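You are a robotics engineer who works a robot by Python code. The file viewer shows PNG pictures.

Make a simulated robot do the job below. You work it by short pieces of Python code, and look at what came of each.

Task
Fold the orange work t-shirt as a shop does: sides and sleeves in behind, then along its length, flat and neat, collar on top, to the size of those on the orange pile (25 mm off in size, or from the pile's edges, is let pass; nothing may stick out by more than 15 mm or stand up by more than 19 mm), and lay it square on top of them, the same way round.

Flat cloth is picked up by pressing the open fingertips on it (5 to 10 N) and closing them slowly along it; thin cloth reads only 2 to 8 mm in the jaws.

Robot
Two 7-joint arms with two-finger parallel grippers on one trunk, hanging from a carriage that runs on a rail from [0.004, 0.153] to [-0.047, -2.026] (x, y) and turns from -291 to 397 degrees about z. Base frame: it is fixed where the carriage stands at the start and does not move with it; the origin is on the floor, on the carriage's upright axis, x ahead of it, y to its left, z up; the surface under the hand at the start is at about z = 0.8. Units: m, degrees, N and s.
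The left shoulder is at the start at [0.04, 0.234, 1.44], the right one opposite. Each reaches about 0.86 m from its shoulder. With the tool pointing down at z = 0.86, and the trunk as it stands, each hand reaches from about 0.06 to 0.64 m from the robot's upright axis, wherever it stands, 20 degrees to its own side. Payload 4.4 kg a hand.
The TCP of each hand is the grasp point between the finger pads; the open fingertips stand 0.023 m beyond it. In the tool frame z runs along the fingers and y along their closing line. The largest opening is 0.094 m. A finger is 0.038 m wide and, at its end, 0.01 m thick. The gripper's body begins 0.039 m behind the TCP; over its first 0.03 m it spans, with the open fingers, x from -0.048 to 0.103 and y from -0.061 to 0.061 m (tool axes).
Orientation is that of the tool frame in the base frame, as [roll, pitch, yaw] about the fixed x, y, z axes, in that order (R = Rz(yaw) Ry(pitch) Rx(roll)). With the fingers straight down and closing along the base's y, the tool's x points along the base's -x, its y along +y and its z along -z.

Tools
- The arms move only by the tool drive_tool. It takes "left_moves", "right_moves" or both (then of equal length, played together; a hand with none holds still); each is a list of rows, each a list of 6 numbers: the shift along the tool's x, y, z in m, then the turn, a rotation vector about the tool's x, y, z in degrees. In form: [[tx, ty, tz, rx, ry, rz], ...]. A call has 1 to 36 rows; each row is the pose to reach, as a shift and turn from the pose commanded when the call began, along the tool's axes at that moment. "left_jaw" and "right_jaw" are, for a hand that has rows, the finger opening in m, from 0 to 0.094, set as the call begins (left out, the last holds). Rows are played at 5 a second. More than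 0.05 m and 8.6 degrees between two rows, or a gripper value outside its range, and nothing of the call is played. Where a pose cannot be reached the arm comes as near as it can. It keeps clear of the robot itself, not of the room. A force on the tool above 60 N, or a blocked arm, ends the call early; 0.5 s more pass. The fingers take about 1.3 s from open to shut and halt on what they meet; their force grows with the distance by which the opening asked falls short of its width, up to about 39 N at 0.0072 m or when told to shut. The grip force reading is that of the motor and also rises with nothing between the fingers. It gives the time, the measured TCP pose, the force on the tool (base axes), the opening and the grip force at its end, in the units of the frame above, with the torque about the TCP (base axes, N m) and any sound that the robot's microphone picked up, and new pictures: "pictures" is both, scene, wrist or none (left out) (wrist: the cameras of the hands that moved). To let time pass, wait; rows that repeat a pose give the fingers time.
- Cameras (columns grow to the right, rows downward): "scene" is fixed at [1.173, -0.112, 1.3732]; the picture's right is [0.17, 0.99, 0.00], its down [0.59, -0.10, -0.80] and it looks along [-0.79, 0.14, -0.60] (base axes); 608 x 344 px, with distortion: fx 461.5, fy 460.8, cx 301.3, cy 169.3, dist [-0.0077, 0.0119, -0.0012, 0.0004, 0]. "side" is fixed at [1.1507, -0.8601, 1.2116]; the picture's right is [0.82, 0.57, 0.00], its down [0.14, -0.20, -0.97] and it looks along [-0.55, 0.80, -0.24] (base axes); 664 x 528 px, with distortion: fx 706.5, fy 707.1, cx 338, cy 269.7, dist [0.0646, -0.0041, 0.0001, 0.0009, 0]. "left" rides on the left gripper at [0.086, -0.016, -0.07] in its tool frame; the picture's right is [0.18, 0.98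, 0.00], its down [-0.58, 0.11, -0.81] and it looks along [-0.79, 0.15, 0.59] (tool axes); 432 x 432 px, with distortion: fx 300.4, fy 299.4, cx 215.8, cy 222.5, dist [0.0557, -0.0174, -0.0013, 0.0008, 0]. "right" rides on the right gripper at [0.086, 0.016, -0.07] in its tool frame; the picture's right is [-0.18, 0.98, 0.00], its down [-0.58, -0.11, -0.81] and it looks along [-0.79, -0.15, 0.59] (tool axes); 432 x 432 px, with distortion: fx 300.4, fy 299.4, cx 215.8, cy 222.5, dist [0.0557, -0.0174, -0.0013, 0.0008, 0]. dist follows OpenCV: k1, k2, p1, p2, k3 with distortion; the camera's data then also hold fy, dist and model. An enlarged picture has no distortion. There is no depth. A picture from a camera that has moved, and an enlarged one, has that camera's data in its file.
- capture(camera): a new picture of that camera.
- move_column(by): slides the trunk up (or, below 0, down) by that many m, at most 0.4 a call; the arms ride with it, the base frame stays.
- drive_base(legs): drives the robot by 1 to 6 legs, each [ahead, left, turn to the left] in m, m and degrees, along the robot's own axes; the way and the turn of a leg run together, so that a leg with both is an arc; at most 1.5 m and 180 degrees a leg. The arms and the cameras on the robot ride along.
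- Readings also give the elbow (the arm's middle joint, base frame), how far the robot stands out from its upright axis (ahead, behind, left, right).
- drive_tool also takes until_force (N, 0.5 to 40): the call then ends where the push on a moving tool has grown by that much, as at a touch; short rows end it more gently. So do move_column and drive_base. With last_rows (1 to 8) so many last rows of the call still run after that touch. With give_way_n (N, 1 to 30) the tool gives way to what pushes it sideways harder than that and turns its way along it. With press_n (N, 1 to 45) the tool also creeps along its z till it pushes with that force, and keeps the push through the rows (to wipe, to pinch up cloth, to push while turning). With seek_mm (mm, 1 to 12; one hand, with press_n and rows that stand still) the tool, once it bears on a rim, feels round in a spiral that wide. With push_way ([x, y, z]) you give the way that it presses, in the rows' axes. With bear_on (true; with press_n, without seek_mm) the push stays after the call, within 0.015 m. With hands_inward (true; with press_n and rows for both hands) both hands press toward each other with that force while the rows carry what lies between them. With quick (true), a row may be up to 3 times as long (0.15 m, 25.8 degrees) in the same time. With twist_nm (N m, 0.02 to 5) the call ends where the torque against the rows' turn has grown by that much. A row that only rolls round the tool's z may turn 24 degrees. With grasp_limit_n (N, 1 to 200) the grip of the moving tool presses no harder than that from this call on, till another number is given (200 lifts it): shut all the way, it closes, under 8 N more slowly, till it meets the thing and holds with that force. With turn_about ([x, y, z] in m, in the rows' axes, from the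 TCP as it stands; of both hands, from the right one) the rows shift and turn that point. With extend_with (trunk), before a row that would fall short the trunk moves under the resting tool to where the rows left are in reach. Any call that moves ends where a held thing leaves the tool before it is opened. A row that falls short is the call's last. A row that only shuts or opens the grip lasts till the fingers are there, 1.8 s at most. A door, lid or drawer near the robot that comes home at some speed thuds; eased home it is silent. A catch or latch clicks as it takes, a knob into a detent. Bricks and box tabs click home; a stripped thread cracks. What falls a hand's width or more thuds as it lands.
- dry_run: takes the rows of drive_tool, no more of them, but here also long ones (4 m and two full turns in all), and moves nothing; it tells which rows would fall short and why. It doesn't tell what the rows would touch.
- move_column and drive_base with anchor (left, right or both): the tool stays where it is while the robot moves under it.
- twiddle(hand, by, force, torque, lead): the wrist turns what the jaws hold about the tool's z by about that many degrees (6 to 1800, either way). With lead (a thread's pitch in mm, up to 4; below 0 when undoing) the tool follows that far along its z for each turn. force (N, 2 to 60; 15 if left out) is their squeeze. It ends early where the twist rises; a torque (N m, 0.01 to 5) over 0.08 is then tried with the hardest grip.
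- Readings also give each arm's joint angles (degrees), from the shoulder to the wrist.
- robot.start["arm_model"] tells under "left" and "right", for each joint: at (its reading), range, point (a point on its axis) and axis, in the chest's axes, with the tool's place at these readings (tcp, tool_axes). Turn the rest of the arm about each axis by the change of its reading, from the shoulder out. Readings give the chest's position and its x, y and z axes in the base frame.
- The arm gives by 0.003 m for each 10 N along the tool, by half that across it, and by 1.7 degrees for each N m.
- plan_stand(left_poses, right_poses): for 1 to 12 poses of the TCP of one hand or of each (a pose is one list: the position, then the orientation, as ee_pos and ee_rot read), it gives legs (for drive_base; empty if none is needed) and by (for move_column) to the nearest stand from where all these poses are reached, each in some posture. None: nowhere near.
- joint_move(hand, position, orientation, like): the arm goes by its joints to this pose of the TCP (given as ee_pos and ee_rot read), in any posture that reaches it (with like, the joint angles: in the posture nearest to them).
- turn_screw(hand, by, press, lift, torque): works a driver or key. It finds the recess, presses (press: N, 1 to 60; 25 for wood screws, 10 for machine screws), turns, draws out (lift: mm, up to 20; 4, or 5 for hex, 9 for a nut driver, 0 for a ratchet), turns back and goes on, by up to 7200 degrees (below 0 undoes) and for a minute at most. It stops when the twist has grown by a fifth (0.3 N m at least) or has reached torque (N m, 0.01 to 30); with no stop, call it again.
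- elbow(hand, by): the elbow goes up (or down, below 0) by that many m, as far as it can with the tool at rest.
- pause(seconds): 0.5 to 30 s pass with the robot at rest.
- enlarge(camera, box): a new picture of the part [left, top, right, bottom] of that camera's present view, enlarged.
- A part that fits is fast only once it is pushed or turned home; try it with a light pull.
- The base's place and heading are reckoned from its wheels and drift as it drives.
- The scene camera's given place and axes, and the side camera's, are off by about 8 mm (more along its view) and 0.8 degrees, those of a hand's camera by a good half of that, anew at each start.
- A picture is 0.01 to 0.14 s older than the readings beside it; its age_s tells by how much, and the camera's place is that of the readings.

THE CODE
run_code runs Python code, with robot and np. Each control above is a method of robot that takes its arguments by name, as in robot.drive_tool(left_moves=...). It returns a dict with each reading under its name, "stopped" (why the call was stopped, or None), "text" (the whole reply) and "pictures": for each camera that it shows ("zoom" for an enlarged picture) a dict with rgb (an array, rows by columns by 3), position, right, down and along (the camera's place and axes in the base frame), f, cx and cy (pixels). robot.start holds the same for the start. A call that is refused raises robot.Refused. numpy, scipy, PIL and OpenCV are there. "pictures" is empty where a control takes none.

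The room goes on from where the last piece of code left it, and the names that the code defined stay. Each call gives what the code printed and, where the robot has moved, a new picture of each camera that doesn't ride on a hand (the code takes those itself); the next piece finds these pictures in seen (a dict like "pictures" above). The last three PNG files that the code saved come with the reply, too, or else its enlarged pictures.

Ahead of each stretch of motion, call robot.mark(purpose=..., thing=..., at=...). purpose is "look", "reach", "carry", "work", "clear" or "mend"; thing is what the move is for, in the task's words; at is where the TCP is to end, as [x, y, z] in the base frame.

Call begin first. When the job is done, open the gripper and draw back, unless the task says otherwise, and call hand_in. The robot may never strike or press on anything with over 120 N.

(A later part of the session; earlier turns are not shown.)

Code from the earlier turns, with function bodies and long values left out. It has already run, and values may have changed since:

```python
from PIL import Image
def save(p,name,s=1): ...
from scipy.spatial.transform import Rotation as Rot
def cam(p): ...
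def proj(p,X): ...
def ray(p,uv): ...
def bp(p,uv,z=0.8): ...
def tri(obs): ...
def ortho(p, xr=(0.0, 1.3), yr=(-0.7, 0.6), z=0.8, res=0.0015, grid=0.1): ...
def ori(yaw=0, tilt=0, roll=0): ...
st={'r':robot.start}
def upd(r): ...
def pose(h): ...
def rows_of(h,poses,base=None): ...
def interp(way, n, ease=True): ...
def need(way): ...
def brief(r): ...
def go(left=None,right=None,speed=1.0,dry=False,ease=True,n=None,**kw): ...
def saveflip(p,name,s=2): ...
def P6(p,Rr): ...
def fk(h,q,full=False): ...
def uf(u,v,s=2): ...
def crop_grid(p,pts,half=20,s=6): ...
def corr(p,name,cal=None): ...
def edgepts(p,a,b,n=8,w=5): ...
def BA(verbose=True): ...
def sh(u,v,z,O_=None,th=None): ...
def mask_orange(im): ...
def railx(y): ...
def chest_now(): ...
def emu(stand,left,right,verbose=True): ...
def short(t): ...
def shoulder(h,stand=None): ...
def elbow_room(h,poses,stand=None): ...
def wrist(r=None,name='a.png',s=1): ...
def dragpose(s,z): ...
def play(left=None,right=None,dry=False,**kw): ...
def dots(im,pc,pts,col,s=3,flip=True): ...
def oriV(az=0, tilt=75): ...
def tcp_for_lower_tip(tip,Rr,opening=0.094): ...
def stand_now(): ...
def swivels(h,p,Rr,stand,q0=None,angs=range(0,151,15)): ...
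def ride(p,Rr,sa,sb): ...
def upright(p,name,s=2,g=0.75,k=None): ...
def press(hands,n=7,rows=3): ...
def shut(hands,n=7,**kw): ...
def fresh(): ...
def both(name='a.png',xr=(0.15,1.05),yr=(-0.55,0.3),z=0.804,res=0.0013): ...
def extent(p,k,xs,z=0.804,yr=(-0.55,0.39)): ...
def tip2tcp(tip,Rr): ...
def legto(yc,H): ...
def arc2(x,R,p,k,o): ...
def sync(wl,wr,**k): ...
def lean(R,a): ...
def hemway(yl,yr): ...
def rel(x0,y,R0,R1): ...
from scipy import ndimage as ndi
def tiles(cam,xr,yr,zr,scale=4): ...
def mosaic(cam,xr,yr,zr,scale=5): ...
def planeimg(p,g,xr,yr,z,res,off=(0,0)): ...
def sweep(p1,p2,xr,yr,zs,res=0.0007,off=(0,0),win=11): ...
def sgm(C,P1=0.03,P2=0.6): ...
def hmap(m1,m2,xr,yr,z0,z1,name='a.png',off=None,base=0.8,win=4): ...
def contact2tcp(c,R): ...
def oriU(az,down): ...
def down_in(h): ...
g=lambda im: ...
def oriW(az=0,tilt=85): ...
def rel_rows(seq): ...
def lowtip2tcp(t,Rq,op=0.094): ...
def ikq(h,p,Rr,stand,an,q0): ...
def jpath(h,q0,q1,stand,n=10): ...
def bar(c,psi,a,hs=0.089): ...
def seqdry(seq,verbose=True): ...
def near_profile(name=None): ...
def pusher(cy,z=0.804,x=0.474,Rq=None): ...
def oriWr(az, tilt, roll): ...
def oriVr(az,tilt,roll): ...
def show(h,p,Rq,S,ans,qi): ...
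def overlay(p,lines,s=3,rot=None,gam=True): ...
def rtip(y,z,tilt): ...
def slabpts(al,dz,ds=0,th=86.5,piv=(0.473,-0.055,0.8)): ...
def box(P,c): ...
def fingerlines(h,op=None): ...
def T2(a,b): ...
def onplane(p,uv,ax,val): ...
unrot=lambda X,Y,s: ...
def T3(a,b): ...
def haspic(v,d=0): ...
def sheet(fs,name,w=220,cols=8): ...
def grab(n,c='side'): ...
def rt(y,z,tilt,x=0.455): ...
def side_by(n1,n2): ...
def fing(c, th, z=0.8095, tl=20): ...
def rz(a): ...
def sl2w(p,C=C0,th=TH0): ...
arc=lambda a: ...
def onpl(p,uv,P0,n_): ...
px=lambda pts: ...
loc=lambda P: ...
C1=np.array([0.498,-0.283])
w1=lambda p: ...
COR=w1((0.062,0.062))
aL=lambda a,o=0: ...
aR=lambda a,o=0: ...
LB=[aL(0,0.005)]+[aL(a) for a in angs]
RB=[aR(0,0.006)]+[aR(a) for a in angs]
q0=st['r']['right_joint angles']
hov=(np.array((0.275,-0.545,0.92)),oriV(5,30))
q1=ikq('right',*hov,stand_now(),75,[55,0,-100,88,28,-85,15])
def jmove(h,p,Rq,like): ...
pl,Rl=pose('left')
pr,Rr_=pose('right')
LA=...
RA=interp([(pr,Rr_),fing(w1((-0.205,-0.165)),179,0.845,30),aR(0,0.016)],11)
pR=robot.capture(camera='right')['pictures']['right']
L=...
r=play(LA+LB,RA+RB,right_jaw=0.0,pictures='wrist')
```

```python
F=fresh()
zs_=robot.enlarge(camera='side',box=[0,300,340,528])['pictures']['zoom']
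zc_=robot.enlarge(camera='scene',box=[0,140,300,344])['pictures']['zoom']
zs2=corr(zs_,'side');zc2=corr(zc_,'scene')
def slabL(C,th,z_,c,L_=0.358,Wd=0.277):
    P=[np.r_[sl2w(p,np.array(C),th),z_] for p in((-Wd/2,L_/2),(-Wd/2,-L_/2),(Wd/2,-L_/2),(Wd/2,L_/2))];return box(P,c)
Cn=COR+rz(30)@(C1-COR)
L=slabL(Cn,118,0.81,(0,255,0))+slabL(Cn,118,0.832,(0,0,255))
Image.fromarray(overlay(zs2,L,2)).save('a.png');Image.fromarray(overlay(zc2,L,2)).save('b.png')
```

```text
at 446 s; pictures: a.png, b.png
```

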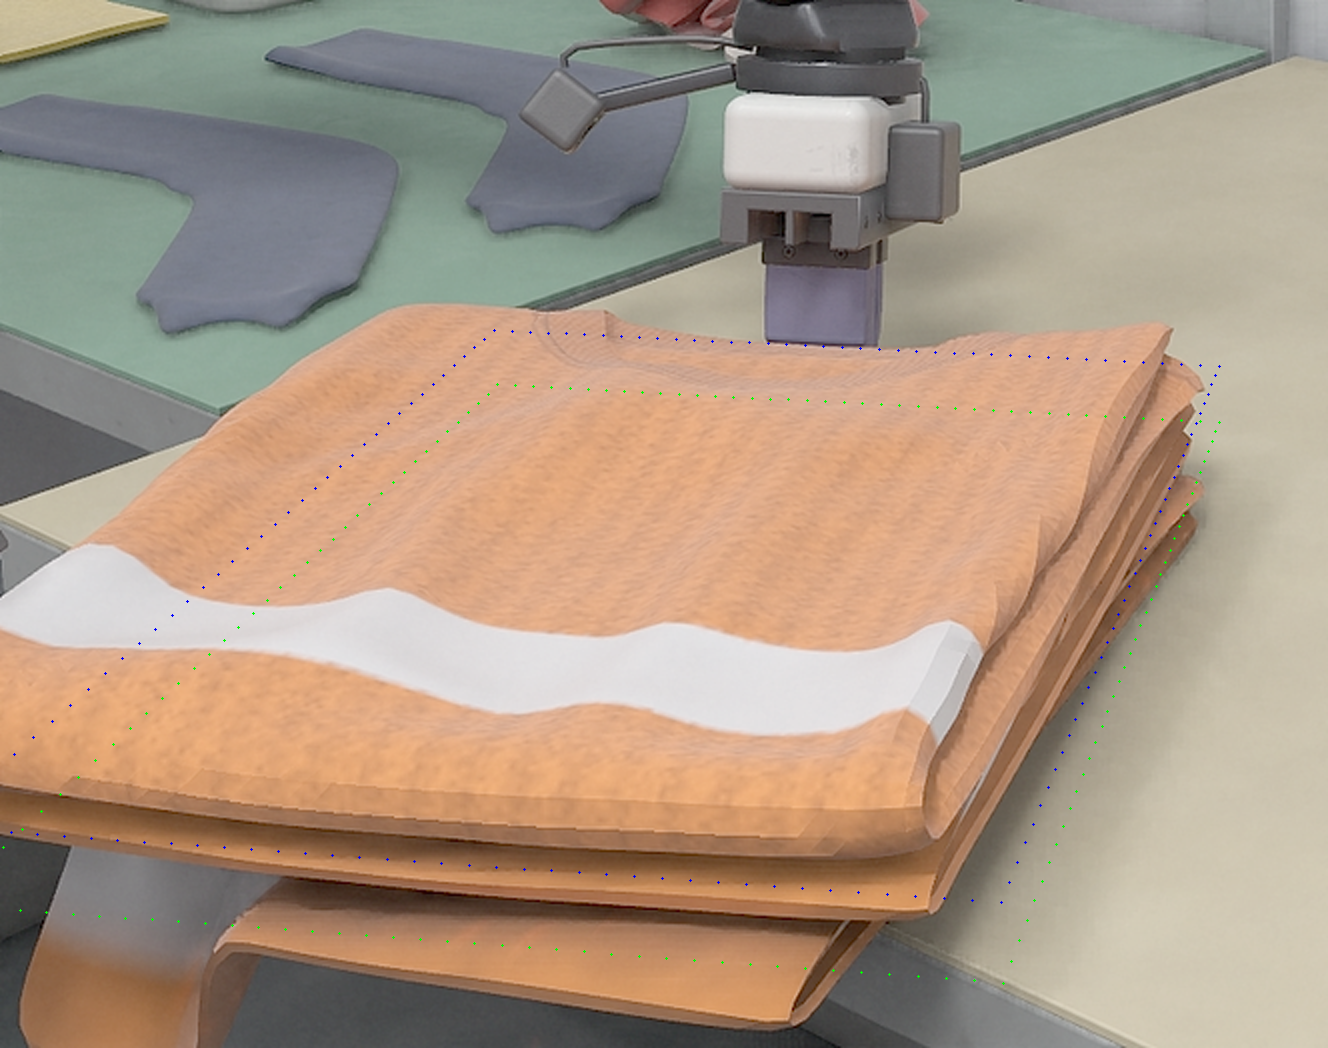

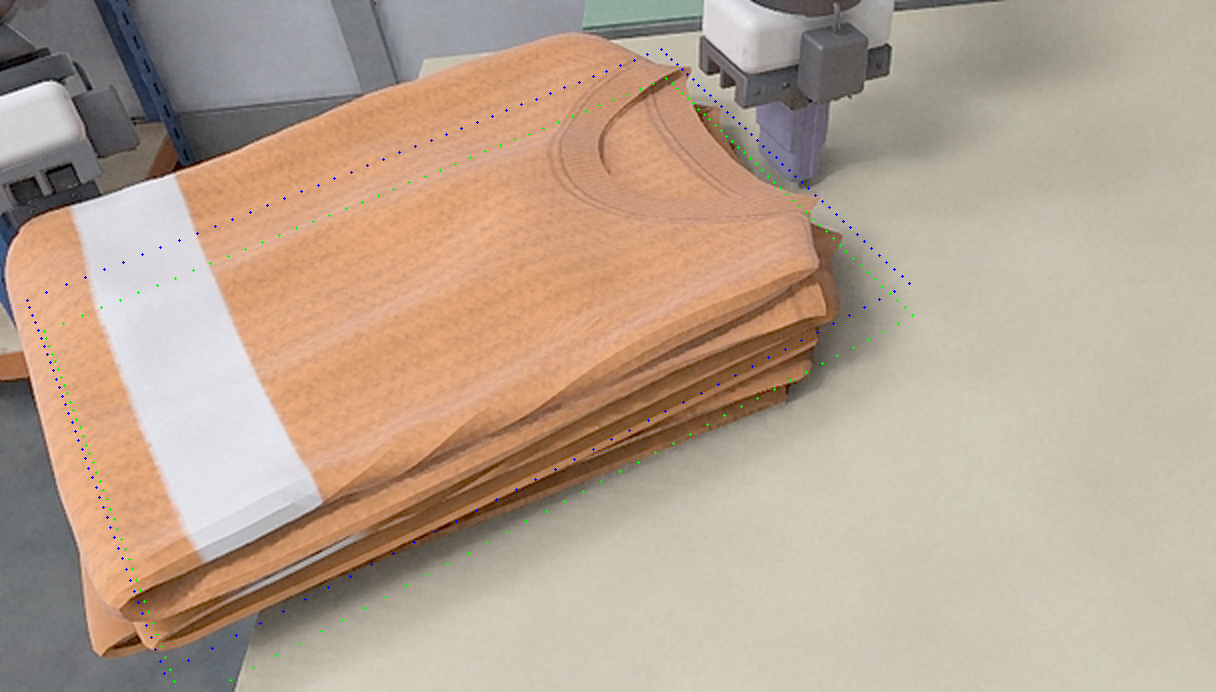

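```python
P={}
for nm,a,b in(('Mf',(790,1020),(100,652)),('Tf',(930,908),(155,645)),('Sf',(921,806),(117,607)),('Ts',(1194,412),(817,327)),('Tsl',(1192,437),(812,345)),('Ss',(1173,328),(818,267)),('Sh',(1205,390),(826,314)),('Ms',(1203,485),(808,375)),('Msl',(1196,520),(787,392))):
    P[nm],e=T2(a,b);print(nm,P[nm],e)
for a,b in(('Mf','Msl'),('Tf','Tsl'),('Sf','Ss')):
    d=P[b]-P[a];th=np.degrees(np.arctan2(d[1],d[0]));print(a,round(th,1),np.hypot(*d[:2]).round(3),'centre',(P[a][:2]+rz(th-90)@[-0.1385,0.179]).round(4))
```

```text
Mf [ 0.7107 -0.441   0.8101] 0.9
Tf [ 0.7269 -0.4085  0.8294] 0.7
Sf [ 0.7289 -0.4123  0.8591] 0.2
Ts [ 0.6002 -0.1324  0.8356] 0.6
Tsl [ 0.6027 -0.136   0.8275] 1.5
Ss [ 0.5877 -0.1282  0.8629] 0.2
Sh [ 0.6005 -0.1271  0.8427] 0.2
Ms [ 0.6096 -0.1397  0.8132] 0.8
Msl [ 0.614  -0.1508  0.8063] 0.5
Mf 108.4 0.306 centre [ 0.5227 -0.315 ]
Tf 114.5 0.299 centre [ 0.5266 -0.3031]
Sf 116.4 0.317 centre [ 0.5252 -0.3136]
at 446 s; pictures: none, as the robot has not moved
```

```python
wT=lambda p:sl2w(p,np.array([0.5266,-0.3031]),114.5);wM=lambda p:sl2w(p,np.array([0.5227,-0.315]),108.4)
pl,Rl=pose('left');pr,Rr_=pose('right')
n0=15
RA=interp([(pr,Rr_),fing(wT((-0.172,-0.172)),212,0.812,30),fing(wT((-0.160,-0.228)),240,0.815,30),fing(wT((-0.08,-0.242)),272,0.815,30),fing(wM((0.015,-0.200)),288.4,0.808,32)],n0)
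LA=interp([(pl,Rl),fing(wT((-0.012,0.189)),116,0.8085,11),fing(wT((0.048,0.189)),109.5,0.8085,8),fing(wT((0.053,0.1815)),108.5,0.8085,8)],n0)
RB=[fing(wM((0.015,y)),288.4,0.808,32) for y in(-0.191,-0.183,-0.177,-0.171,-0.166,-0.162,-0.160)]
LB=[LA[-1]]*len(RB)
print(elbow_room('left',LA),elbow_room('right',RA+RB))
if play(LA+LB,RA+RB,dry=True):
    robot.mark(purpose='mend',thing='orange pile',at=[float(v) for v in RB[-1][0]])
    r=play(LA+LB,RA+RB,pictures='wrist')
    W=wrist(r,'c.png',1.5)
    zs_=robot.enlarge(camera='side',box=[0,300,340,528])['pictures']['zoom']
    zc_=robot.enlarge(camera='scene',box=[0,140,300,344])['pictures']['zoom']
    zs2=corr(zs_,'side');zc2=corr(zc_,'scene')
    Image.fromarray(overlay(zs2,[],2)).save('a.png');Image.fromarray(overlay(zc2,[],2)).save('b.png')
```

```text
reach max 0.665, elbow y max -0.083, z min 0.944 reach max 0.688, elbow y max -0.498, z min 0.886
every row is in reach
stopped: None t 451.1
left [0.494, -0.0995, 0.8306] [-172.4, 0.1, -161.1] F [-1.1, 11.2, 0.1] open 0.0 grip 29.1 q [46.6, 32.2, -35.7, 47.9, 54.2, -82.7, 5.4] elb [0.178, -0.171, 1.049]
right [0.5963, -0.4872, 0.8219] [-148.6, -0.1, 18.5] F [1.7, -10.7, -0.3] open 0.0 grip 30.0 q [67.1, 1.6, -101.9, 34.2, 121.1, -52.5, -168.3] elb [0.407, -0.767, 1.103]
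base [-0.0141, -0.6423, 12.7] chest [-0.0145, -0.6448, 1.2552]
at 451 s; pictures: scene, side, c.png, a.png, b.png
```

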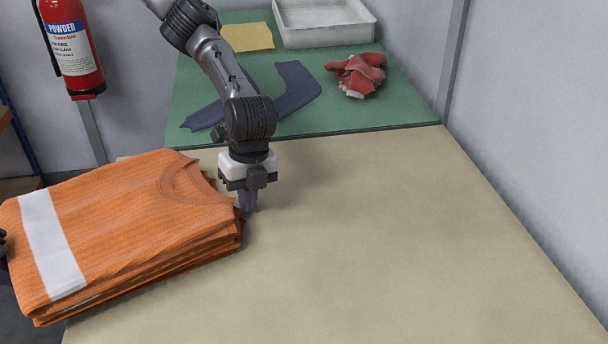

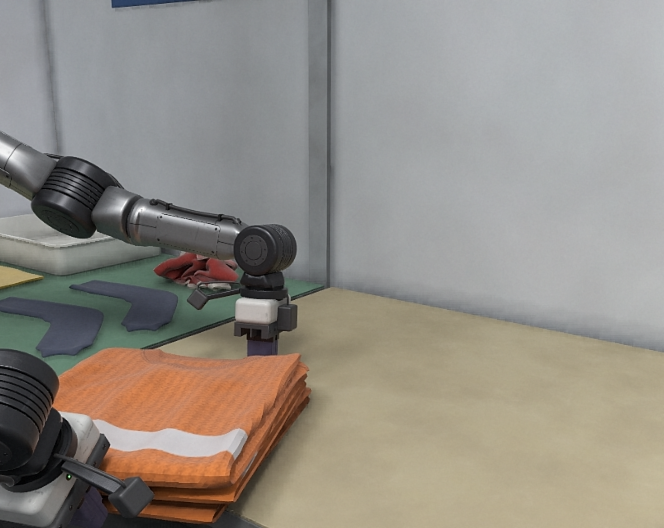

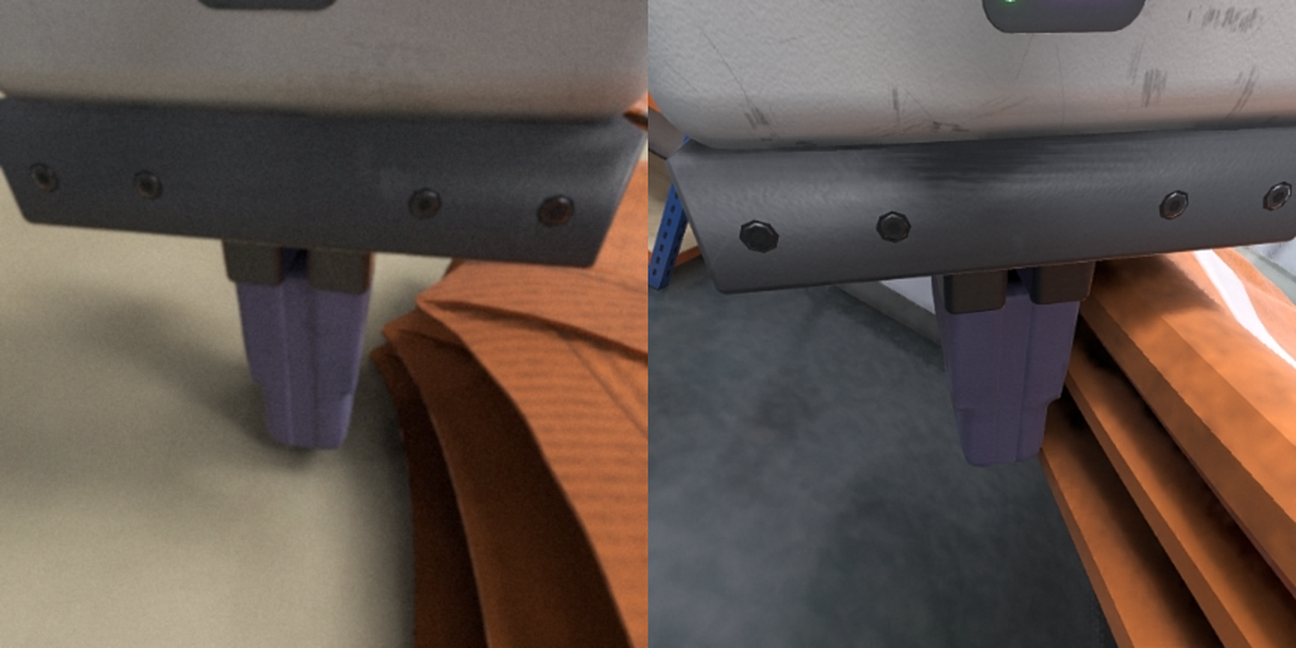

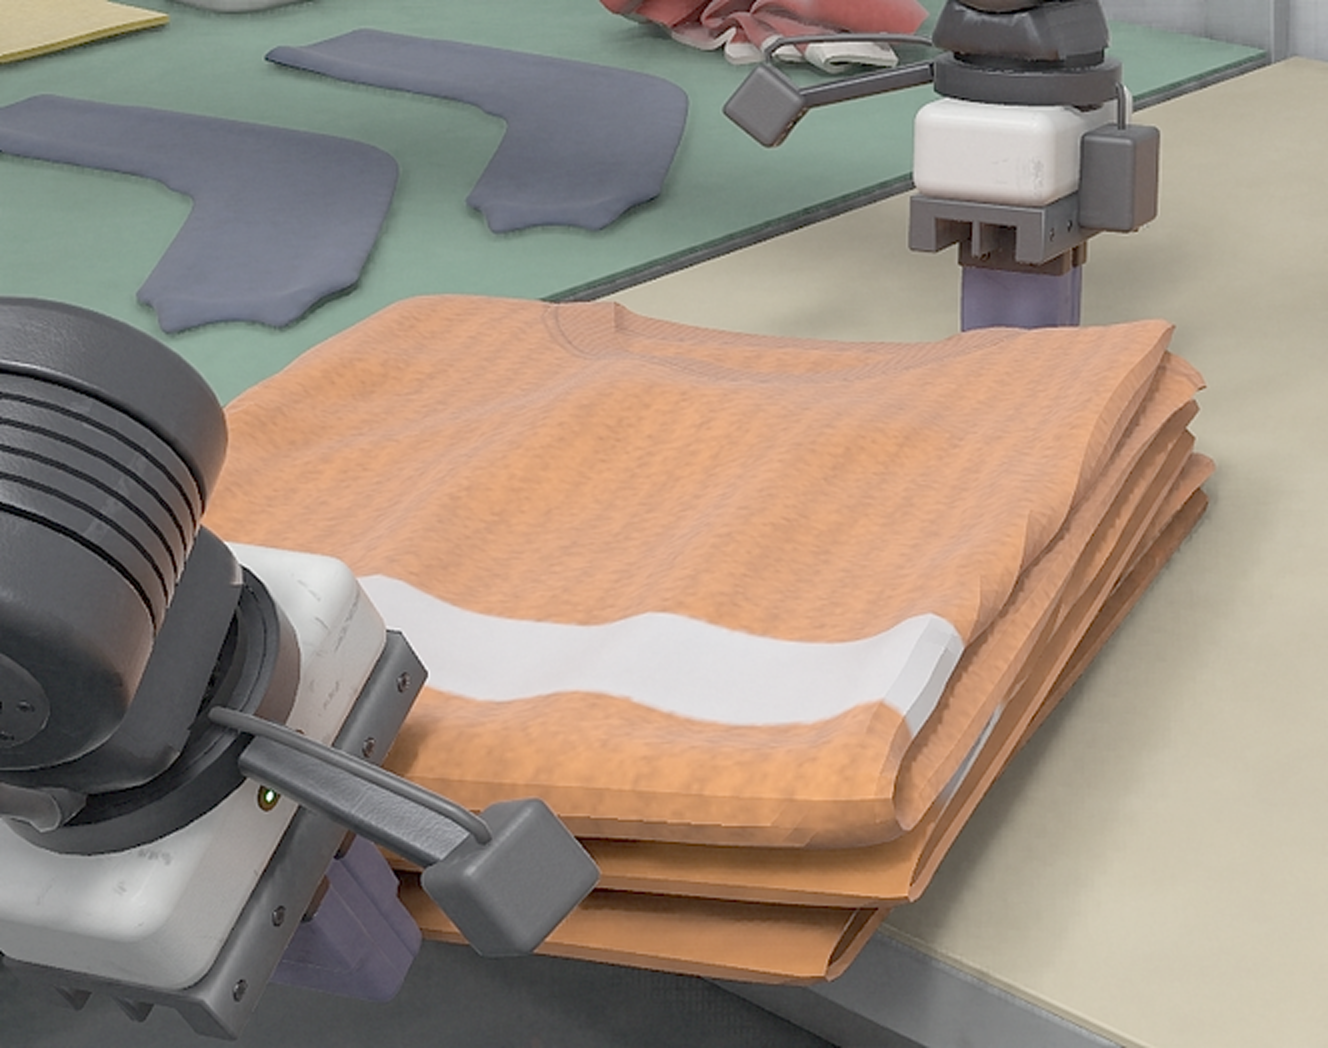

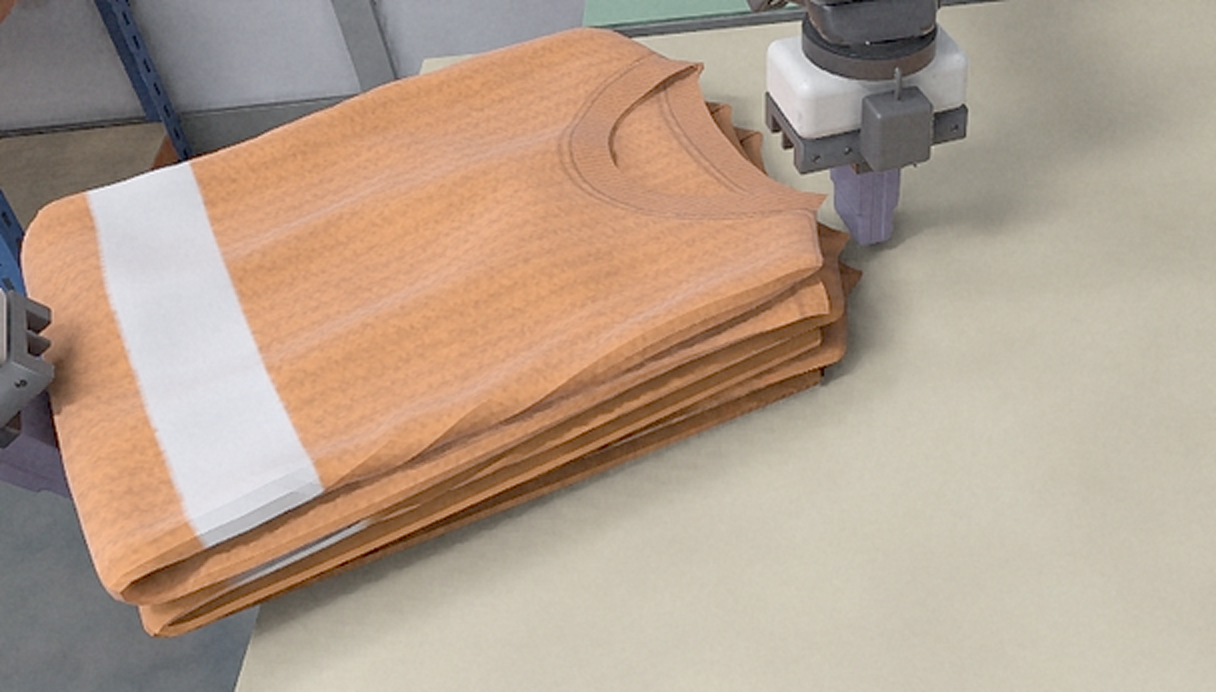

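```python
def meas(obs):
    P={}
    for nm,a,b in obs:
        P[nm],e=T2(a,b);print(nm,P[nm],e)
    for a,b in(('Mf','Msl'),('Tf','Tsl'),('Sf','Ss')):
        if a in P and b in P:
            d=P[b]-P[a];th=np.degrees(np.arctan2(d[1],d[0]));print(a,round(th,1),np.hypot(*d[:2]).round(3),'centre',(P[a][:2]+rz(th-90)@[-0.1385,0.179]).round(4))
    return P
P=meas((('Mf',(829,970),(146,625)),('Tf',(908,895),(156,632)),('Sf',(894,797),(118,590)),('Ts',(1198,407),(824,322)),('Tsl',(1195,435),(820,340)),('Ss',(1175,323),(823,262)),('Sh',(1207,386),(831,310)),('Ms',(1215,462),(842,358)),('Msl',(1209,497),(821,377))))
```

```text
Mf [ 0.7049 -0.423   0.8133] 3.3
Tf [ 0.7209 -0.4093  0.8308] 0.1
Sf [ 0.7214 -0.4137  0.8598] 0.2
Ts [ 0.5988 -0.1286  0.8363] 0.1
Tsl [ 0.6003 -0.1318  0.8268] 0.8
Ss [ 0.5862 -0.1255  0.8639] 0.2
Sh [ 0.5991 -0.1244  0.8432] 0.5
Ms [ 0.6018 -0.1222  0.8137] 0.7
Msl [ 0.6069 -0.1336  0.8066] 0.2
Mf 108.7 0.306 centre [ 0.5163 -0.2979]
Tf 113.5 0.303 centre [ 0.5225 -0.3003]
Sf 115.1 0.318 centre [ 0.52   -0.3105]
at 451 s; pictures: none, as the robot has not moved
```

```python
pl,Rl=pose('left');pr,Rr_=pose('right')
Cs=np.array([0.519,-0.299]);Ts=111.0;Cf=np.array([0.432,-0.319]);Tf_=144.0
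Rz_=lambda a:Rot.from_euler('z',a,degrees=True)
nR=np.array([np.cos(np.radians(288.4)),np.sin(np.radians(288.4)),0]);sR=-1 if Rr_.apply([0,1,0])@nR>0 else 1
eR=np.array([-0.019,sR*0.010,0.023]);PR0=pr+Rr_.apply(eR);print('right contact',PR0)
pR_loc=rz(90-Ts).dot(PR0[:2]-Cs);PRf=Cf+rz(Tf_-90)@pR_loc;print(pR_loc,PRf)
pL_loc=rz(90-Ts).dot(pl[:2]-Cs);pl0,Rl0,Rr0=pl.copy(),Rl,Rr_
def swing(u):
    th=Ts+u*(Tf_-Ts);P_=PR0[:2]+u*(PRf-PR0[:2]);C=P_-rz(th-90)@pR_loc
    Lp=(np.r_[C+rz(th-90)@pL_loc,0.8295],Rz_(th-Ts)*Rl0)
    Rq=Rz_(-10*u)*Rr0
    return Lp,(np.r_[P_,PR0[2]]-Rq.apply(eR),Rq),C,th
for u in(0.25,0.5,0.75,1): print(u,swing(u)[2].round(3),swing(u)[0][0].round(3),swing(u)[1][0].round(3))
us=[0.5*(0.5*t+0.25*(1-np.cos(np.pi*t))) for t in np.arange(1,12)/11]
allu=us+[0.6,0.7,0.8,0.9,1.0]
print(elbow_room('right',[swing(u)[1] for u in allu]))
if play([swing(u)[0] for u in allu],[swing(u)[1] for u in allu],dry=True):
    robot.mark(purpose='work',thing='orange pile',at=[float(v) for v in swing(1)[0][0]])
    r=play([swing(u)[0] for u in us],[swing(u)[1] for u in us],press_n=7,hands_inward=True,pictures='wrist')
    W=wrist(r,'c.png',1.5)
    print(swing(0.5)[0][0],swing(0.5)[1][0])
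    F=fresh();L=slabL(swing(0.5)[2],swing(0.5)[3]-2.3,0.81,(0,255,0))+slabL(swing(0.5)[2],swing(0.5)[3]+2.5,0.832,(0,0,255))
    Image.fromarray(np.hstack([overlay(corr(F['scene'],'scene'),L,3)[330:1030,0:900],overlay(corr(F['side'],'side'),L,2.8)[778:1478,0:950]])).save('a.png')
```

```text
right contact [ 0.57179506 -0.4737624   0.80744529]
[-0.01334081 -0.18207481] [ 0.57146009 -0.43681383]
0.25 [ 0.494 -0.299] [ 0.441 -0.105  0.83 ] [ 0.596 -0.479  0.822]
0.5 [ 0.471 -0.303] [ 0.391 -0.119  0.83 ] [ 0.595 -0.471  0.822]
0.75 [ 0.45  -0.309] [ 0.344 -0.139  0.83 ] [ 0.594 -0.463  0.822]
1 [ 0.432 -0.319] [ 0.302 -0.165  0.83 ] [ 0.593 -0.454  0.822]
reach max 0.687, elbow y max -0.625, z min 1.031
every row is in reach
stopped: None t 453.8
left [0.3914, -0.119, 0.8301] [-172.5, -0.1, -144.6] F [-2.4, 7.2, -0.1] open 0.0 grip 29.9 q [25.2, 44.5, -27.4, 81.0, 55.7, -84.8, 34.4] elb [0.054, -0.129, 1.016]
right [0.5957, -0.4696, 0.8232] [-148.3, -0.3, 13.7] F [4.5, -7.8, -0.6] open 0.0 grip 30.1 q [67.0, 0.3, -102.0, 34.4, 119.7, -49.2, -162.3] elb [0.404, -0.759, 1.103]
base [-0.0141, -0.6423, 12.7] chest [-0.0143, -0.6446, 1.2552]
[ 0.39073987 -0.11853293  0.8295    ] [ 0.5948681  -0.47081033  0.8219    ]
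at 454 s; pictures: scene, side, c.png, a.png
```

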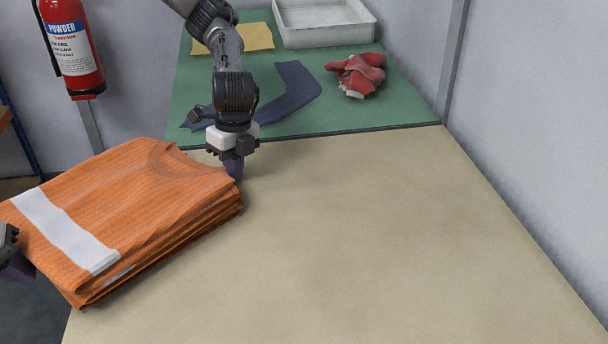

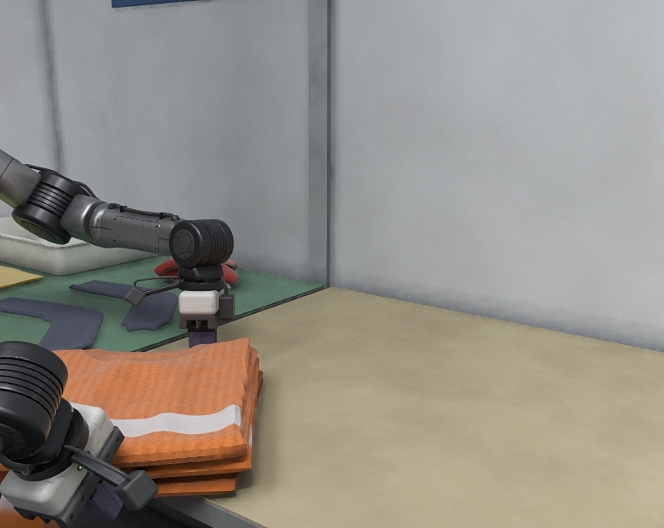

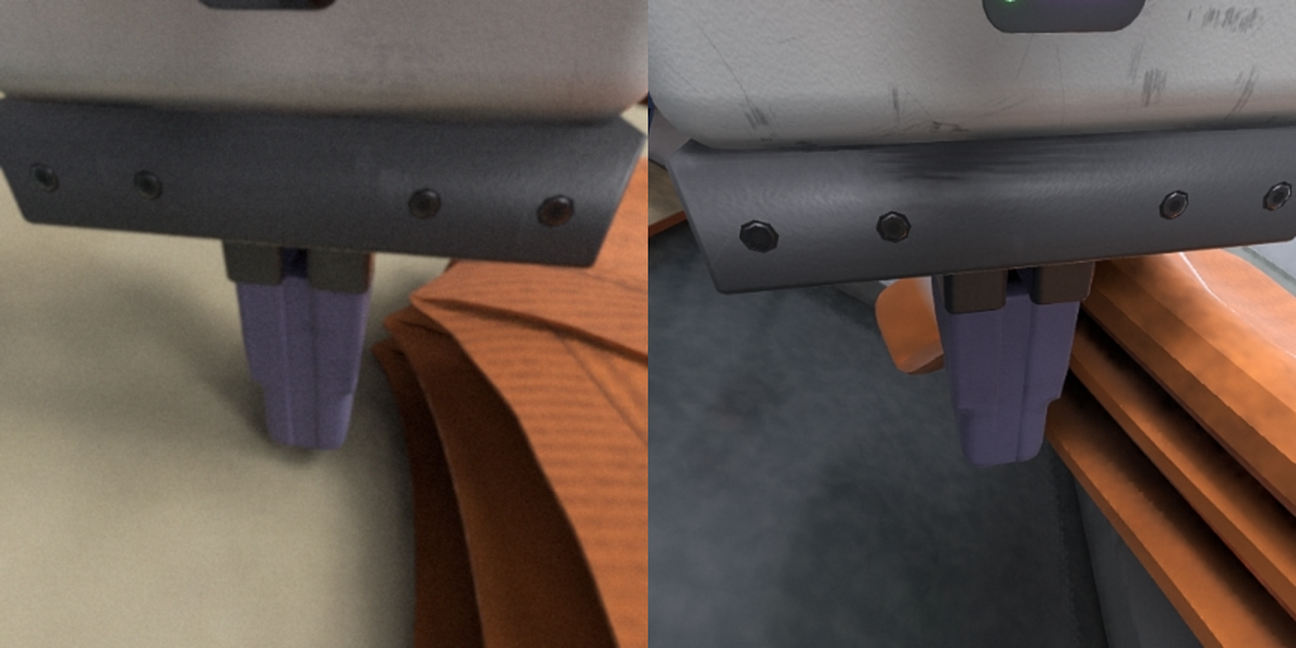

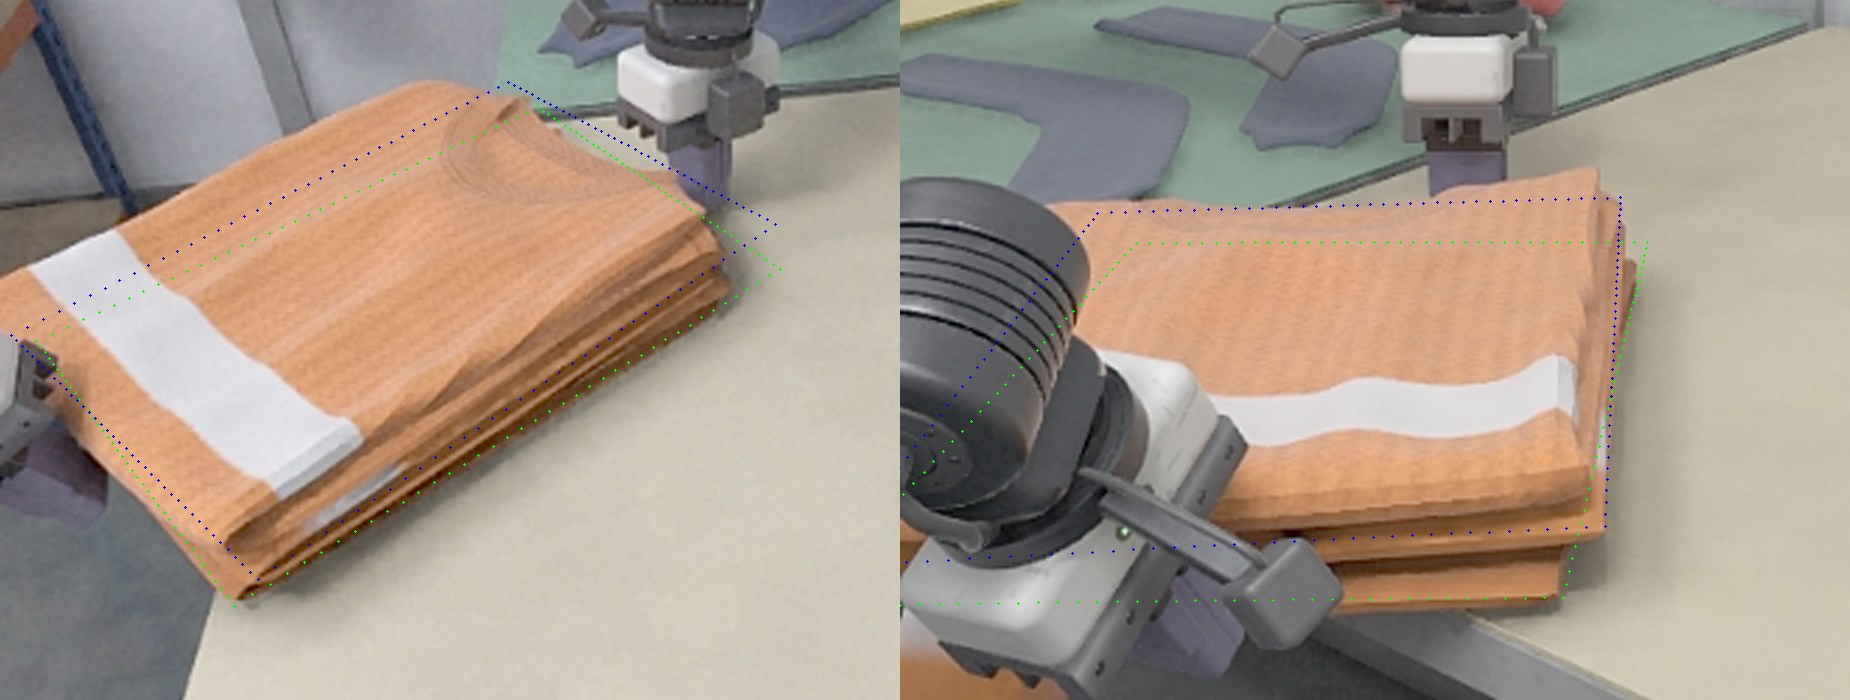

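```python
us=[0.5+0.5*(0.5*t+0.25*(1-np.cos(np.pi*t))) for t in np.arange(1,12)/11]
dl=pose('left')[0]-swing(0.5)[0][0];dr=pose('right')[0]-swing(0.5)[1][0]
r=play([(swing(u)[0][0]+dl,swing(u)[0][1]) for u in us],[(swing(u)[1][0]+dr,swing(u)[1][1]) for u in us],press_n=7,hands_inward=True,pictures='wrist')
W=wrist(r,'c.png',1.5)
F=fresh();L=slabL(swing(1)[2],swing(1)[3]-2.3,0.81,(0,255,0))+slabL(swing(1)[2],swing(1)[3]+2.5,0.832,(0,0,255))
Image.fromarray(np.hstack([overlay(corr(F['scene'],'scene'),L,3)[330:1030,0:900],overlay(corr(F['side'],'side'),L,2.8)[778:1478,0:950]])).save('a.png')
```

```text
stopped: None t 456.4
left [0.3042, -0.166, 0.8297] [-172.0, 0.0, -128.2] F [-3.5, 6.1, 0.9] open 0.0 grip 30.3 q [5.9, 50.5, -19.6, 103.5, 53.1, -82.5, 61.3] elb [-0.039, -0.12, 1.013]
right [0.5951, -0.452, 0.8248] [-148.3, 0.2, 8.0] F [4.5, -5.7, 4.0] open 0.0 grip 30.1 q [67.1, -1.5, -102.5, 33.8, 118.1, -46.3, -154.8] elb [0.401, -0.747, 1.104]
base [-0.0141, -0.6423, 12.7] chest [-0.014, -0.6447, 1.2552]
at 457 s; pictures: scene, side, c.png, a.png
```

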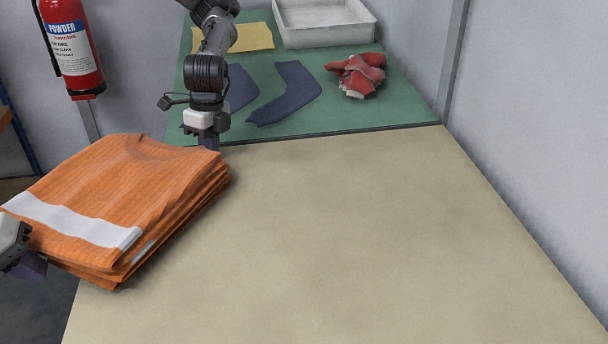

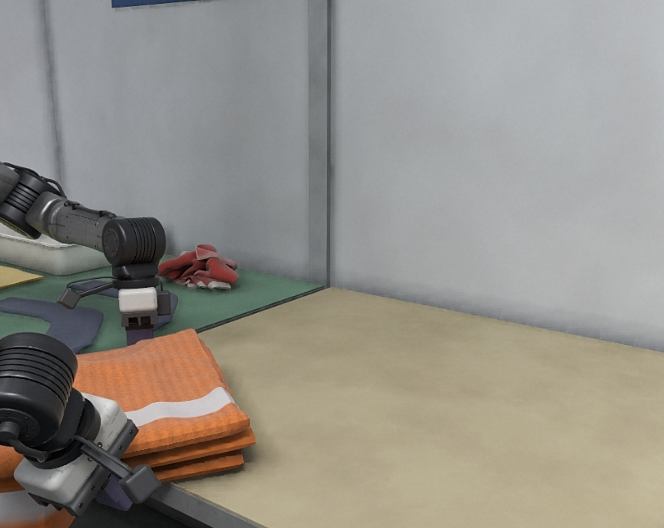

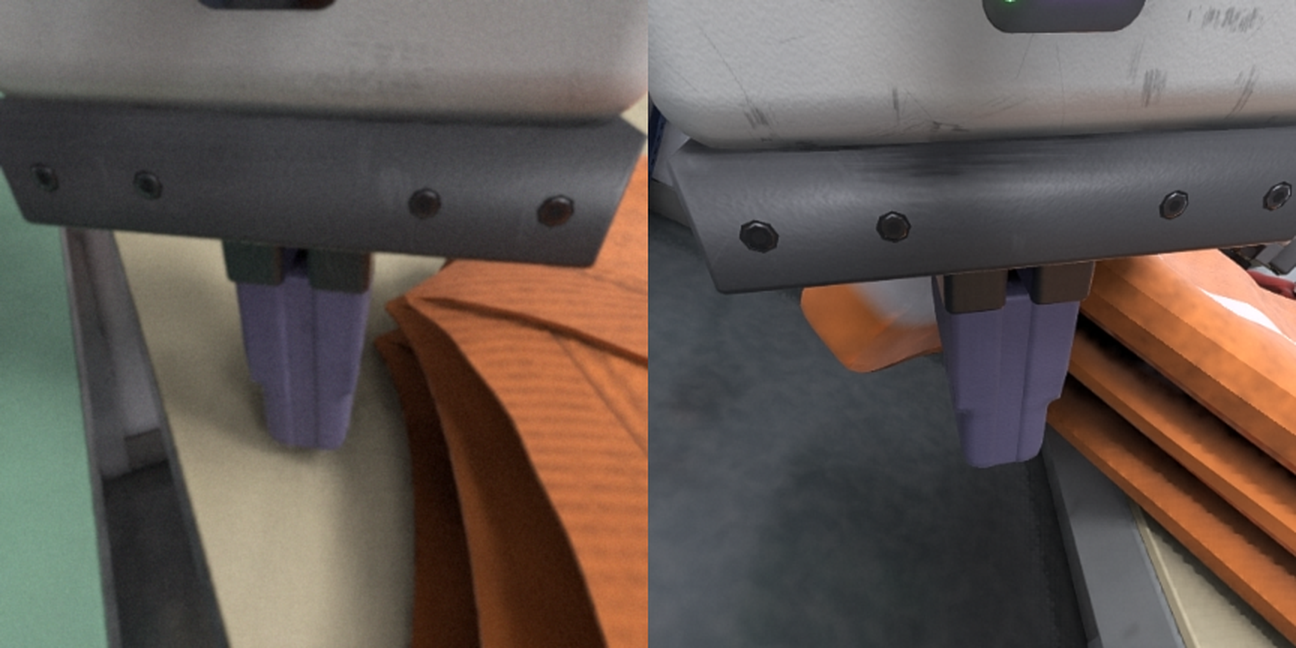

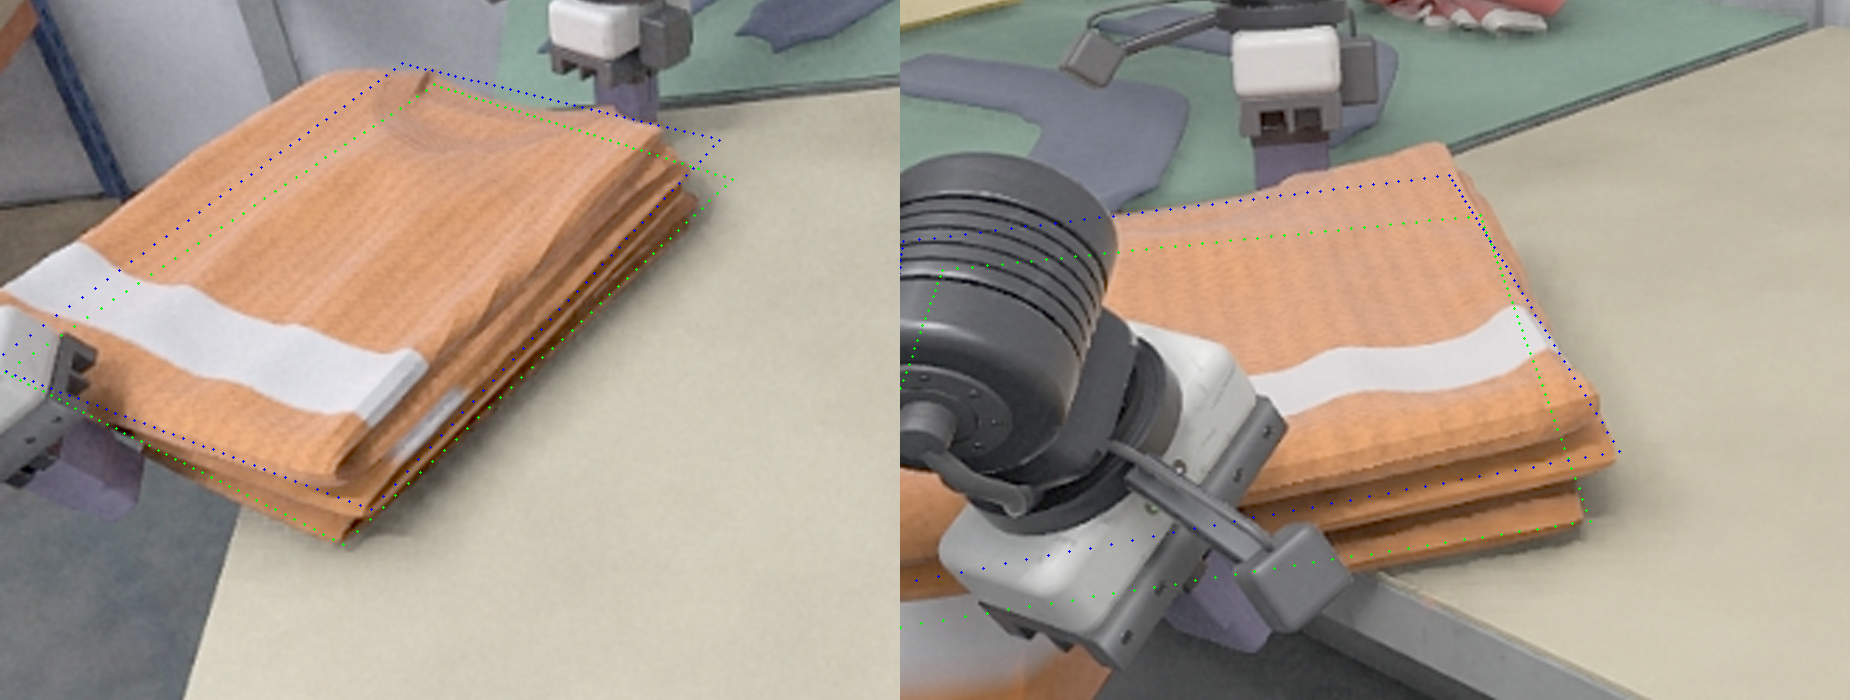

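```python
import time
PA,PB,PT,PW=0.0923,0.119,0.0187,0.2055
def rot(ax,a):
    c,s=np.cos(a),np.sin(a)
    return np.array([[1,0,0],[0,c,-s],[0,s,c]]) if ax==0 else np.array([[c,0,s],[0,1,0],[-s,0,c]]) if ax==1 else np.array([[c,-s,0],[s,c,0],[0,0,1]])
CORN=np.array([[x,y,z] for x in(-.5,.5) for y in(-.5,.5) for z in(-.5,.5)])*[PA-0.004,PB-0.004,PT]
def kin(p0,R0,q):
    # p0: middle of the near face at mid thickness; q: 2 spine hinges (+ = down), 6 side hinges (+ = down)
    C=[];RR=[];JJ=[];o=p0;R=R0;js=[]
    for i in range(3):
        if i: js=js+[(i-1,o.copy(),R[:,1].copy())];R=R@rot(1,q[i-1])
        c=o+R[:,0]*PA/2;C.append(c);RR.append(R);JJ.append(js)
        for k,s in enumerate((-1,1)):
            j=2+2*i+k;h=c+s*R[:,1]*PB/2;R2=R@rot(0,-s*q[j]);C.append(h+s*R2[:,1]*PB/2);RR.append(R2);JJ.append(js+[(j,h,-s*R[:,0])])
        o=o+R[:,0]*PA
    P=np.array([np.vstack([c[None],c+CORN@R.T]) for c,R in zip(C,RR)])
    J=np.zeros((9,9,3,8))
    for b in range(9):
        for j,h,a in JJ[b]: J[b,:,:,j]=np.cross(a,P[b]-h)
    return P,J
def simul(traj,k1=0.025,k2=0.0064,mu=1.0,c=0.003,dt=0.02,q0=None,log=None,eps=0.002):
    # traj: list of (p0,R0) at dt; B top at z=0 for 0<x<.277,|y|<.179; table at -PT
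    K=np.array([k1,k1]+[k2]*6);q=np.array([1.2,0.2,1,1,.4,.4,.2,.2]) if q0 is None else q0.copy();v=np.zeros(8);m=PW/9.81
    Pp,_=kin(*traj[0],q);Vp=np.zeros((9,3));out=[];fmax=0;butt=0
    for it,(p0,R0) in enumerate(traj):
        P,J=kin(p0,R0,q);V0=(P-Pp)/dt
        Jc=J[:,0];Mq=1.3*m*np.einsum('bij,bik->jk',Jc,Jc)+np.eye(8)*2e-6
        A0=Mq/dt+np.diag(c+dt*K);b0=np.einsum('bij,bi->j',Jc,1.3*m*(Vp-V0[:,0])/dt+[0,0,-PW])-K*q
        X=P[1:,1:].reshape(-1,3);Jx=J[1:,1:].reshape(-1,3,8);Vx=V0[1:,1:].reshape(-1,3)
        onB=(X[:,0]>0)&(X[:,0]<0.277)&(abs(X[:,1])<0.179);deep=onB&(X[:,2]<-0.008)&(np.minimum(X[:,0],0.179-abs(X[:,1]))<-X[:,2]+0.01)
        butt=max(butt,X[deep,0].clip(0,0.05).max() if deep.any() else 0)
        gap=X[:,2]-np.where(onB&~deep,0,-PT);near=gap<0.012;gap,Jx,Vx=gap[near],Jx[near],Vx[near];kc=2000.;N=np.zeros(len(gap))
        for k in range(25):
            vel=Vx+Jx@v;pen=-(gap+dt*(Jx[:,2]@v));act=pen>0;Nn=kc*pen*act
            N=np.minimum(Nn,0.5) if k==0 else 0.6*N+0.4*np.minimum(Nn,20)
            D=mu*N/np.maximum(np.hypot(vel[:,0],vel[:,1]),eps)
            A=A0+kc*dt*np.einsum('n,nj,nk->jk',act*1.,Jx[:,2],Jx[:,2])+np.einsum('n,nij,nik->jk',D,Jx[:,:2],Jx[:,:2])
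            b=b0-kc*np.einsum('n,nj->j',act*gap,Jx[:,2])-np.einsum('n,nij,ni->j',D,Jx[:,:2],Vx[:,:2])
            vn=np.linalg.solve(A,b);d=np.abs(vn-v).max();v=vn
            if not len(gap) or(d<1e-3 and k>3):break
        fmax=max(fmax,N.sum());q=q+dt*v;Pn,_=kin(p0,R0,q);Vp=(Pn[:,0]-Pp[:,0])/dt;Pp=Pn
        out.append(np.r_[p0,np.degrees(q),N.sum()])
    return np.array(out),fmax,butt
def mk(keys,dt=0.02):
    # keys: (t,u_n,s,h,yaw,pitch_up)
    k=np.array(keys,float);ts=np.arange(0,k[-1,0],dt);V=np.stack([np.interp(ts,k[:,0],k[:,i]) for i in range(1,6)],1);V=ndi.gaussian_filter1d(V,5,axis=0,mode='nearest')
    return [(np.array([u,s,h+PT/2]),rot(2,np.radians(y))@rot(1,-np.radians(p))) for u,s,h,y,p in V]
def test(keys,name,grid=((0.006,0.8),(0.006,1.3),(0.025,0.8),(0.025,1.3)),c=0.003):
    T_=mk(keys);print(name)
    for k1,mu in grid:
        o,f,bt=simul(T_,k1=k1,mu=mu,c=c);print('  k1',k1,'mu',mu,'hang',o[45,3:5].round(0),'end q',o[-1,3:11].round(0),'fmax %.1f'%f,'butt %.3f'%bt)
    return o
t0=time.time()
test([(0,-.03,0,.21,0,0),(1,-.03,0,.21,0,0),(5,-.03,0,.02,0,0),(5.5,-.03,0,.02,0,0)],'straight down')
print(time.time()-t0)
```

```text
straight down
  k1 0.006 mu 0.8 hang [77. -4.] end q [-42. 140.  10.  10.  16.  16.   0.   0.] fmax 55.7 butt 0.000
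  k1 0.006 mu 1.3 hang [77. -4.] end q [-42. 140.  10.  10.  16.  16.   0.   0.] fmax 120.1 butt 0.000
  k1 0.025 mu 0.8 hang [62.  1.] end q [-46. 123.  10.  10.  18.  18.  14.  14.] fmax 56.9 butt 0.000
  k1 0.025 mu 1.3 hang [62.  1.] end q [-59. 127.  10.  10.  26.  26.  31.  31.] fmax 120.4 butt 0.000
1.509186029434204
at 457 s; pictures: none, as the robot has not moved
```

```python
G=((0.006,0.8),(0.006,1.5),(0.015,1.0),(0.025,0.8),(0.025,1.5))
def wig(hu,amp,per,T,sl=0):
    # hu: list of (t,u_n,h); yaw wiggle of amp degrees
    hu=np.array(hu,float);ts=np.arange(0,T+1e-6,0.1);k=[]
    for t in ts:
        env=np.clip(min(t-1,T-0.5-t)/0.3,0,1);ph=np.sin(2*np.pi*(t-1)/per)*env
        k.append((t,np.interp(t,hu[:,0],hu[:,1]),sl*ph,np.interp(t,hu[:,0],hu[:,2]),amp*ph,0))
    return k
test(wig([(0,-.032,.21),(1,-.032,.21),(1.5,-.032,.175),(7.5,-.032,.02),(8,-.032,.02)],10,1.5,8),'wiggle only',G)
test(wig([(0,-.032,.21),(1,-.032,.21),(1.5,-.032,.175),(4,-.032,.10),(6,-.075,.05),(7.5,-.04,.02),(8,-.04,.02)],10,1.5,8),'wiggle + back late',G)
test(wig([(0,-.032,.21),(1,-.032,.21),(1.5,-.032,.175),(3,-.075,.13),(6,-.075,.05),(7.5,-.04,.02),(8,-.04,.02)],10,1.5,8),'wiggle + back early',G)
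o=test([(0,-.032,.09,.21,25,0),(1,-.032,.09,.21,25,0),(1.5,-.032,.09,.175,25,0),(4,-.05,.03,.10,5,0),(6,-.075,-.01,.05,-10,0),(7.5,-.04,0,.02,0,0),(8,-.04,0,.02,0,0)],'single sweep',G)
```

```text
wiggle only
  k1 0.006 mu 0.8 hang [77. -4.] end q [-44. 119.  10.  10.  17.  17.   8.   8.] fmax 74.6 butt 0.050
  k1 0.006 mu 1.5 hang [77. -4.] end q [-84.  90.  10.  10.  17.  16.  58.  69.] fmax 179.3 butt 0.050
  k1 0.015 mu 1.0 hang [69. -0.] end q [-78.  85.  10.  10.  24.  24.  58.  64.] fmax 118.8 butt 0.000
  k1 0.025 mu 0.8 hang [62.  2.] end q [-70.  67.  10.  10.  32.  50.  58.  58.] fmax 30.7 butt 0.000
  k1 0.025 mu 1.5 hang [62.  2.] end q [-73.  68.  10.  10.  60.  31.  58.  58.] fmax 127.5 butt 0.000
wiggle + back late
  k1 0.006 mu 0.8 hang [77. -4.] end q [-41. 130.  10.  10.  16.  16.   5.   3.] fmax 48.9 butt 0.025
  k1 0.006 mu 1.5 hang [77. -4.] end q [-122.  122.   10.   10.  -25.  -25.   62.   58.] fmax 148.7 butt 0.050
  k1 0.015 mu 1.0 hang [69. -0.] end q [-84.  95.  10.  10.  16.  16.  61.  58.] fmax 99.4 butt 0.050
  k1 0.025 mu 0.8 hang [62.  2.] end q [-71.  68.  10.  10.  51.  32.  58.  58.] fmax 39.8 butt 0.025
  k1 0.025 mu 1.5 hang [62.  2.] end q [-72.  68.  10.  10.  31.  56.  58.  58.] fmax 89.2 butt 0.026
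wiggle + back early
  k1 0.006 mu 0.8 hang [77. -4.] end q [-41. 130.  10.  10.  16.  16.   5.   3.] fmax 59.9 butt 0.025
  k1 0.006 mu 1.5 hang [77. -4.] end q [-91. 101.  10.  10.   6.   6.  62.  58.] fmax 115.3 butt 0.050
  k1 0.015 mu 1.0 hang [69. -0.] end q [-84.  93.  10.  10.  16.  16.  63.  58.] fmax 55.3 butt 0.025
  k1 0.025 mu 0.8 hang [62.  2.] end q [-70.  67.  10.  10.  48.  34.  58.  58.] fmax 31.1 butt 0.025
  k1 0.025 mu 1.5 hang [62.  2.] end q [-69.  67.  10.  10.  34.  44.  58.  58.] fmax 39.7 butt 0.025
single sweep
  k1 0.006 mu 0.8 hang [77. -4.] end q [-118.  119.   19.   10.  -34.  -34.   58.   68.] fmax 102.7 butt 0.050
  k1 0.006 mu 1.5 hang [77. -4.] end q [-108.  109.   19.   10.  -18.  -19.  103.   58.] fmax 81.7 butt 0.050
  k1 0.015 mu 1.0 hang [69. -0.] end q [-95.  98.  19.  10.  -0.  -1.  87.  58.] fmax 84.3 butt 0.050
  k1 0.025 mu 0.8 hang [62.  2.] end q [-68.  67.  19.  10.  35.  43.  58.  58.] fmax 31.0 butt 0.050
  k1 0.025 mu 1.5 hang [62.  2.] end q [-69.  67.  19.  10.  35.  44.  58.  58.] fmax 116.3 butt 0.050
at 457 s; pictures: none, as the robot has not moved
```

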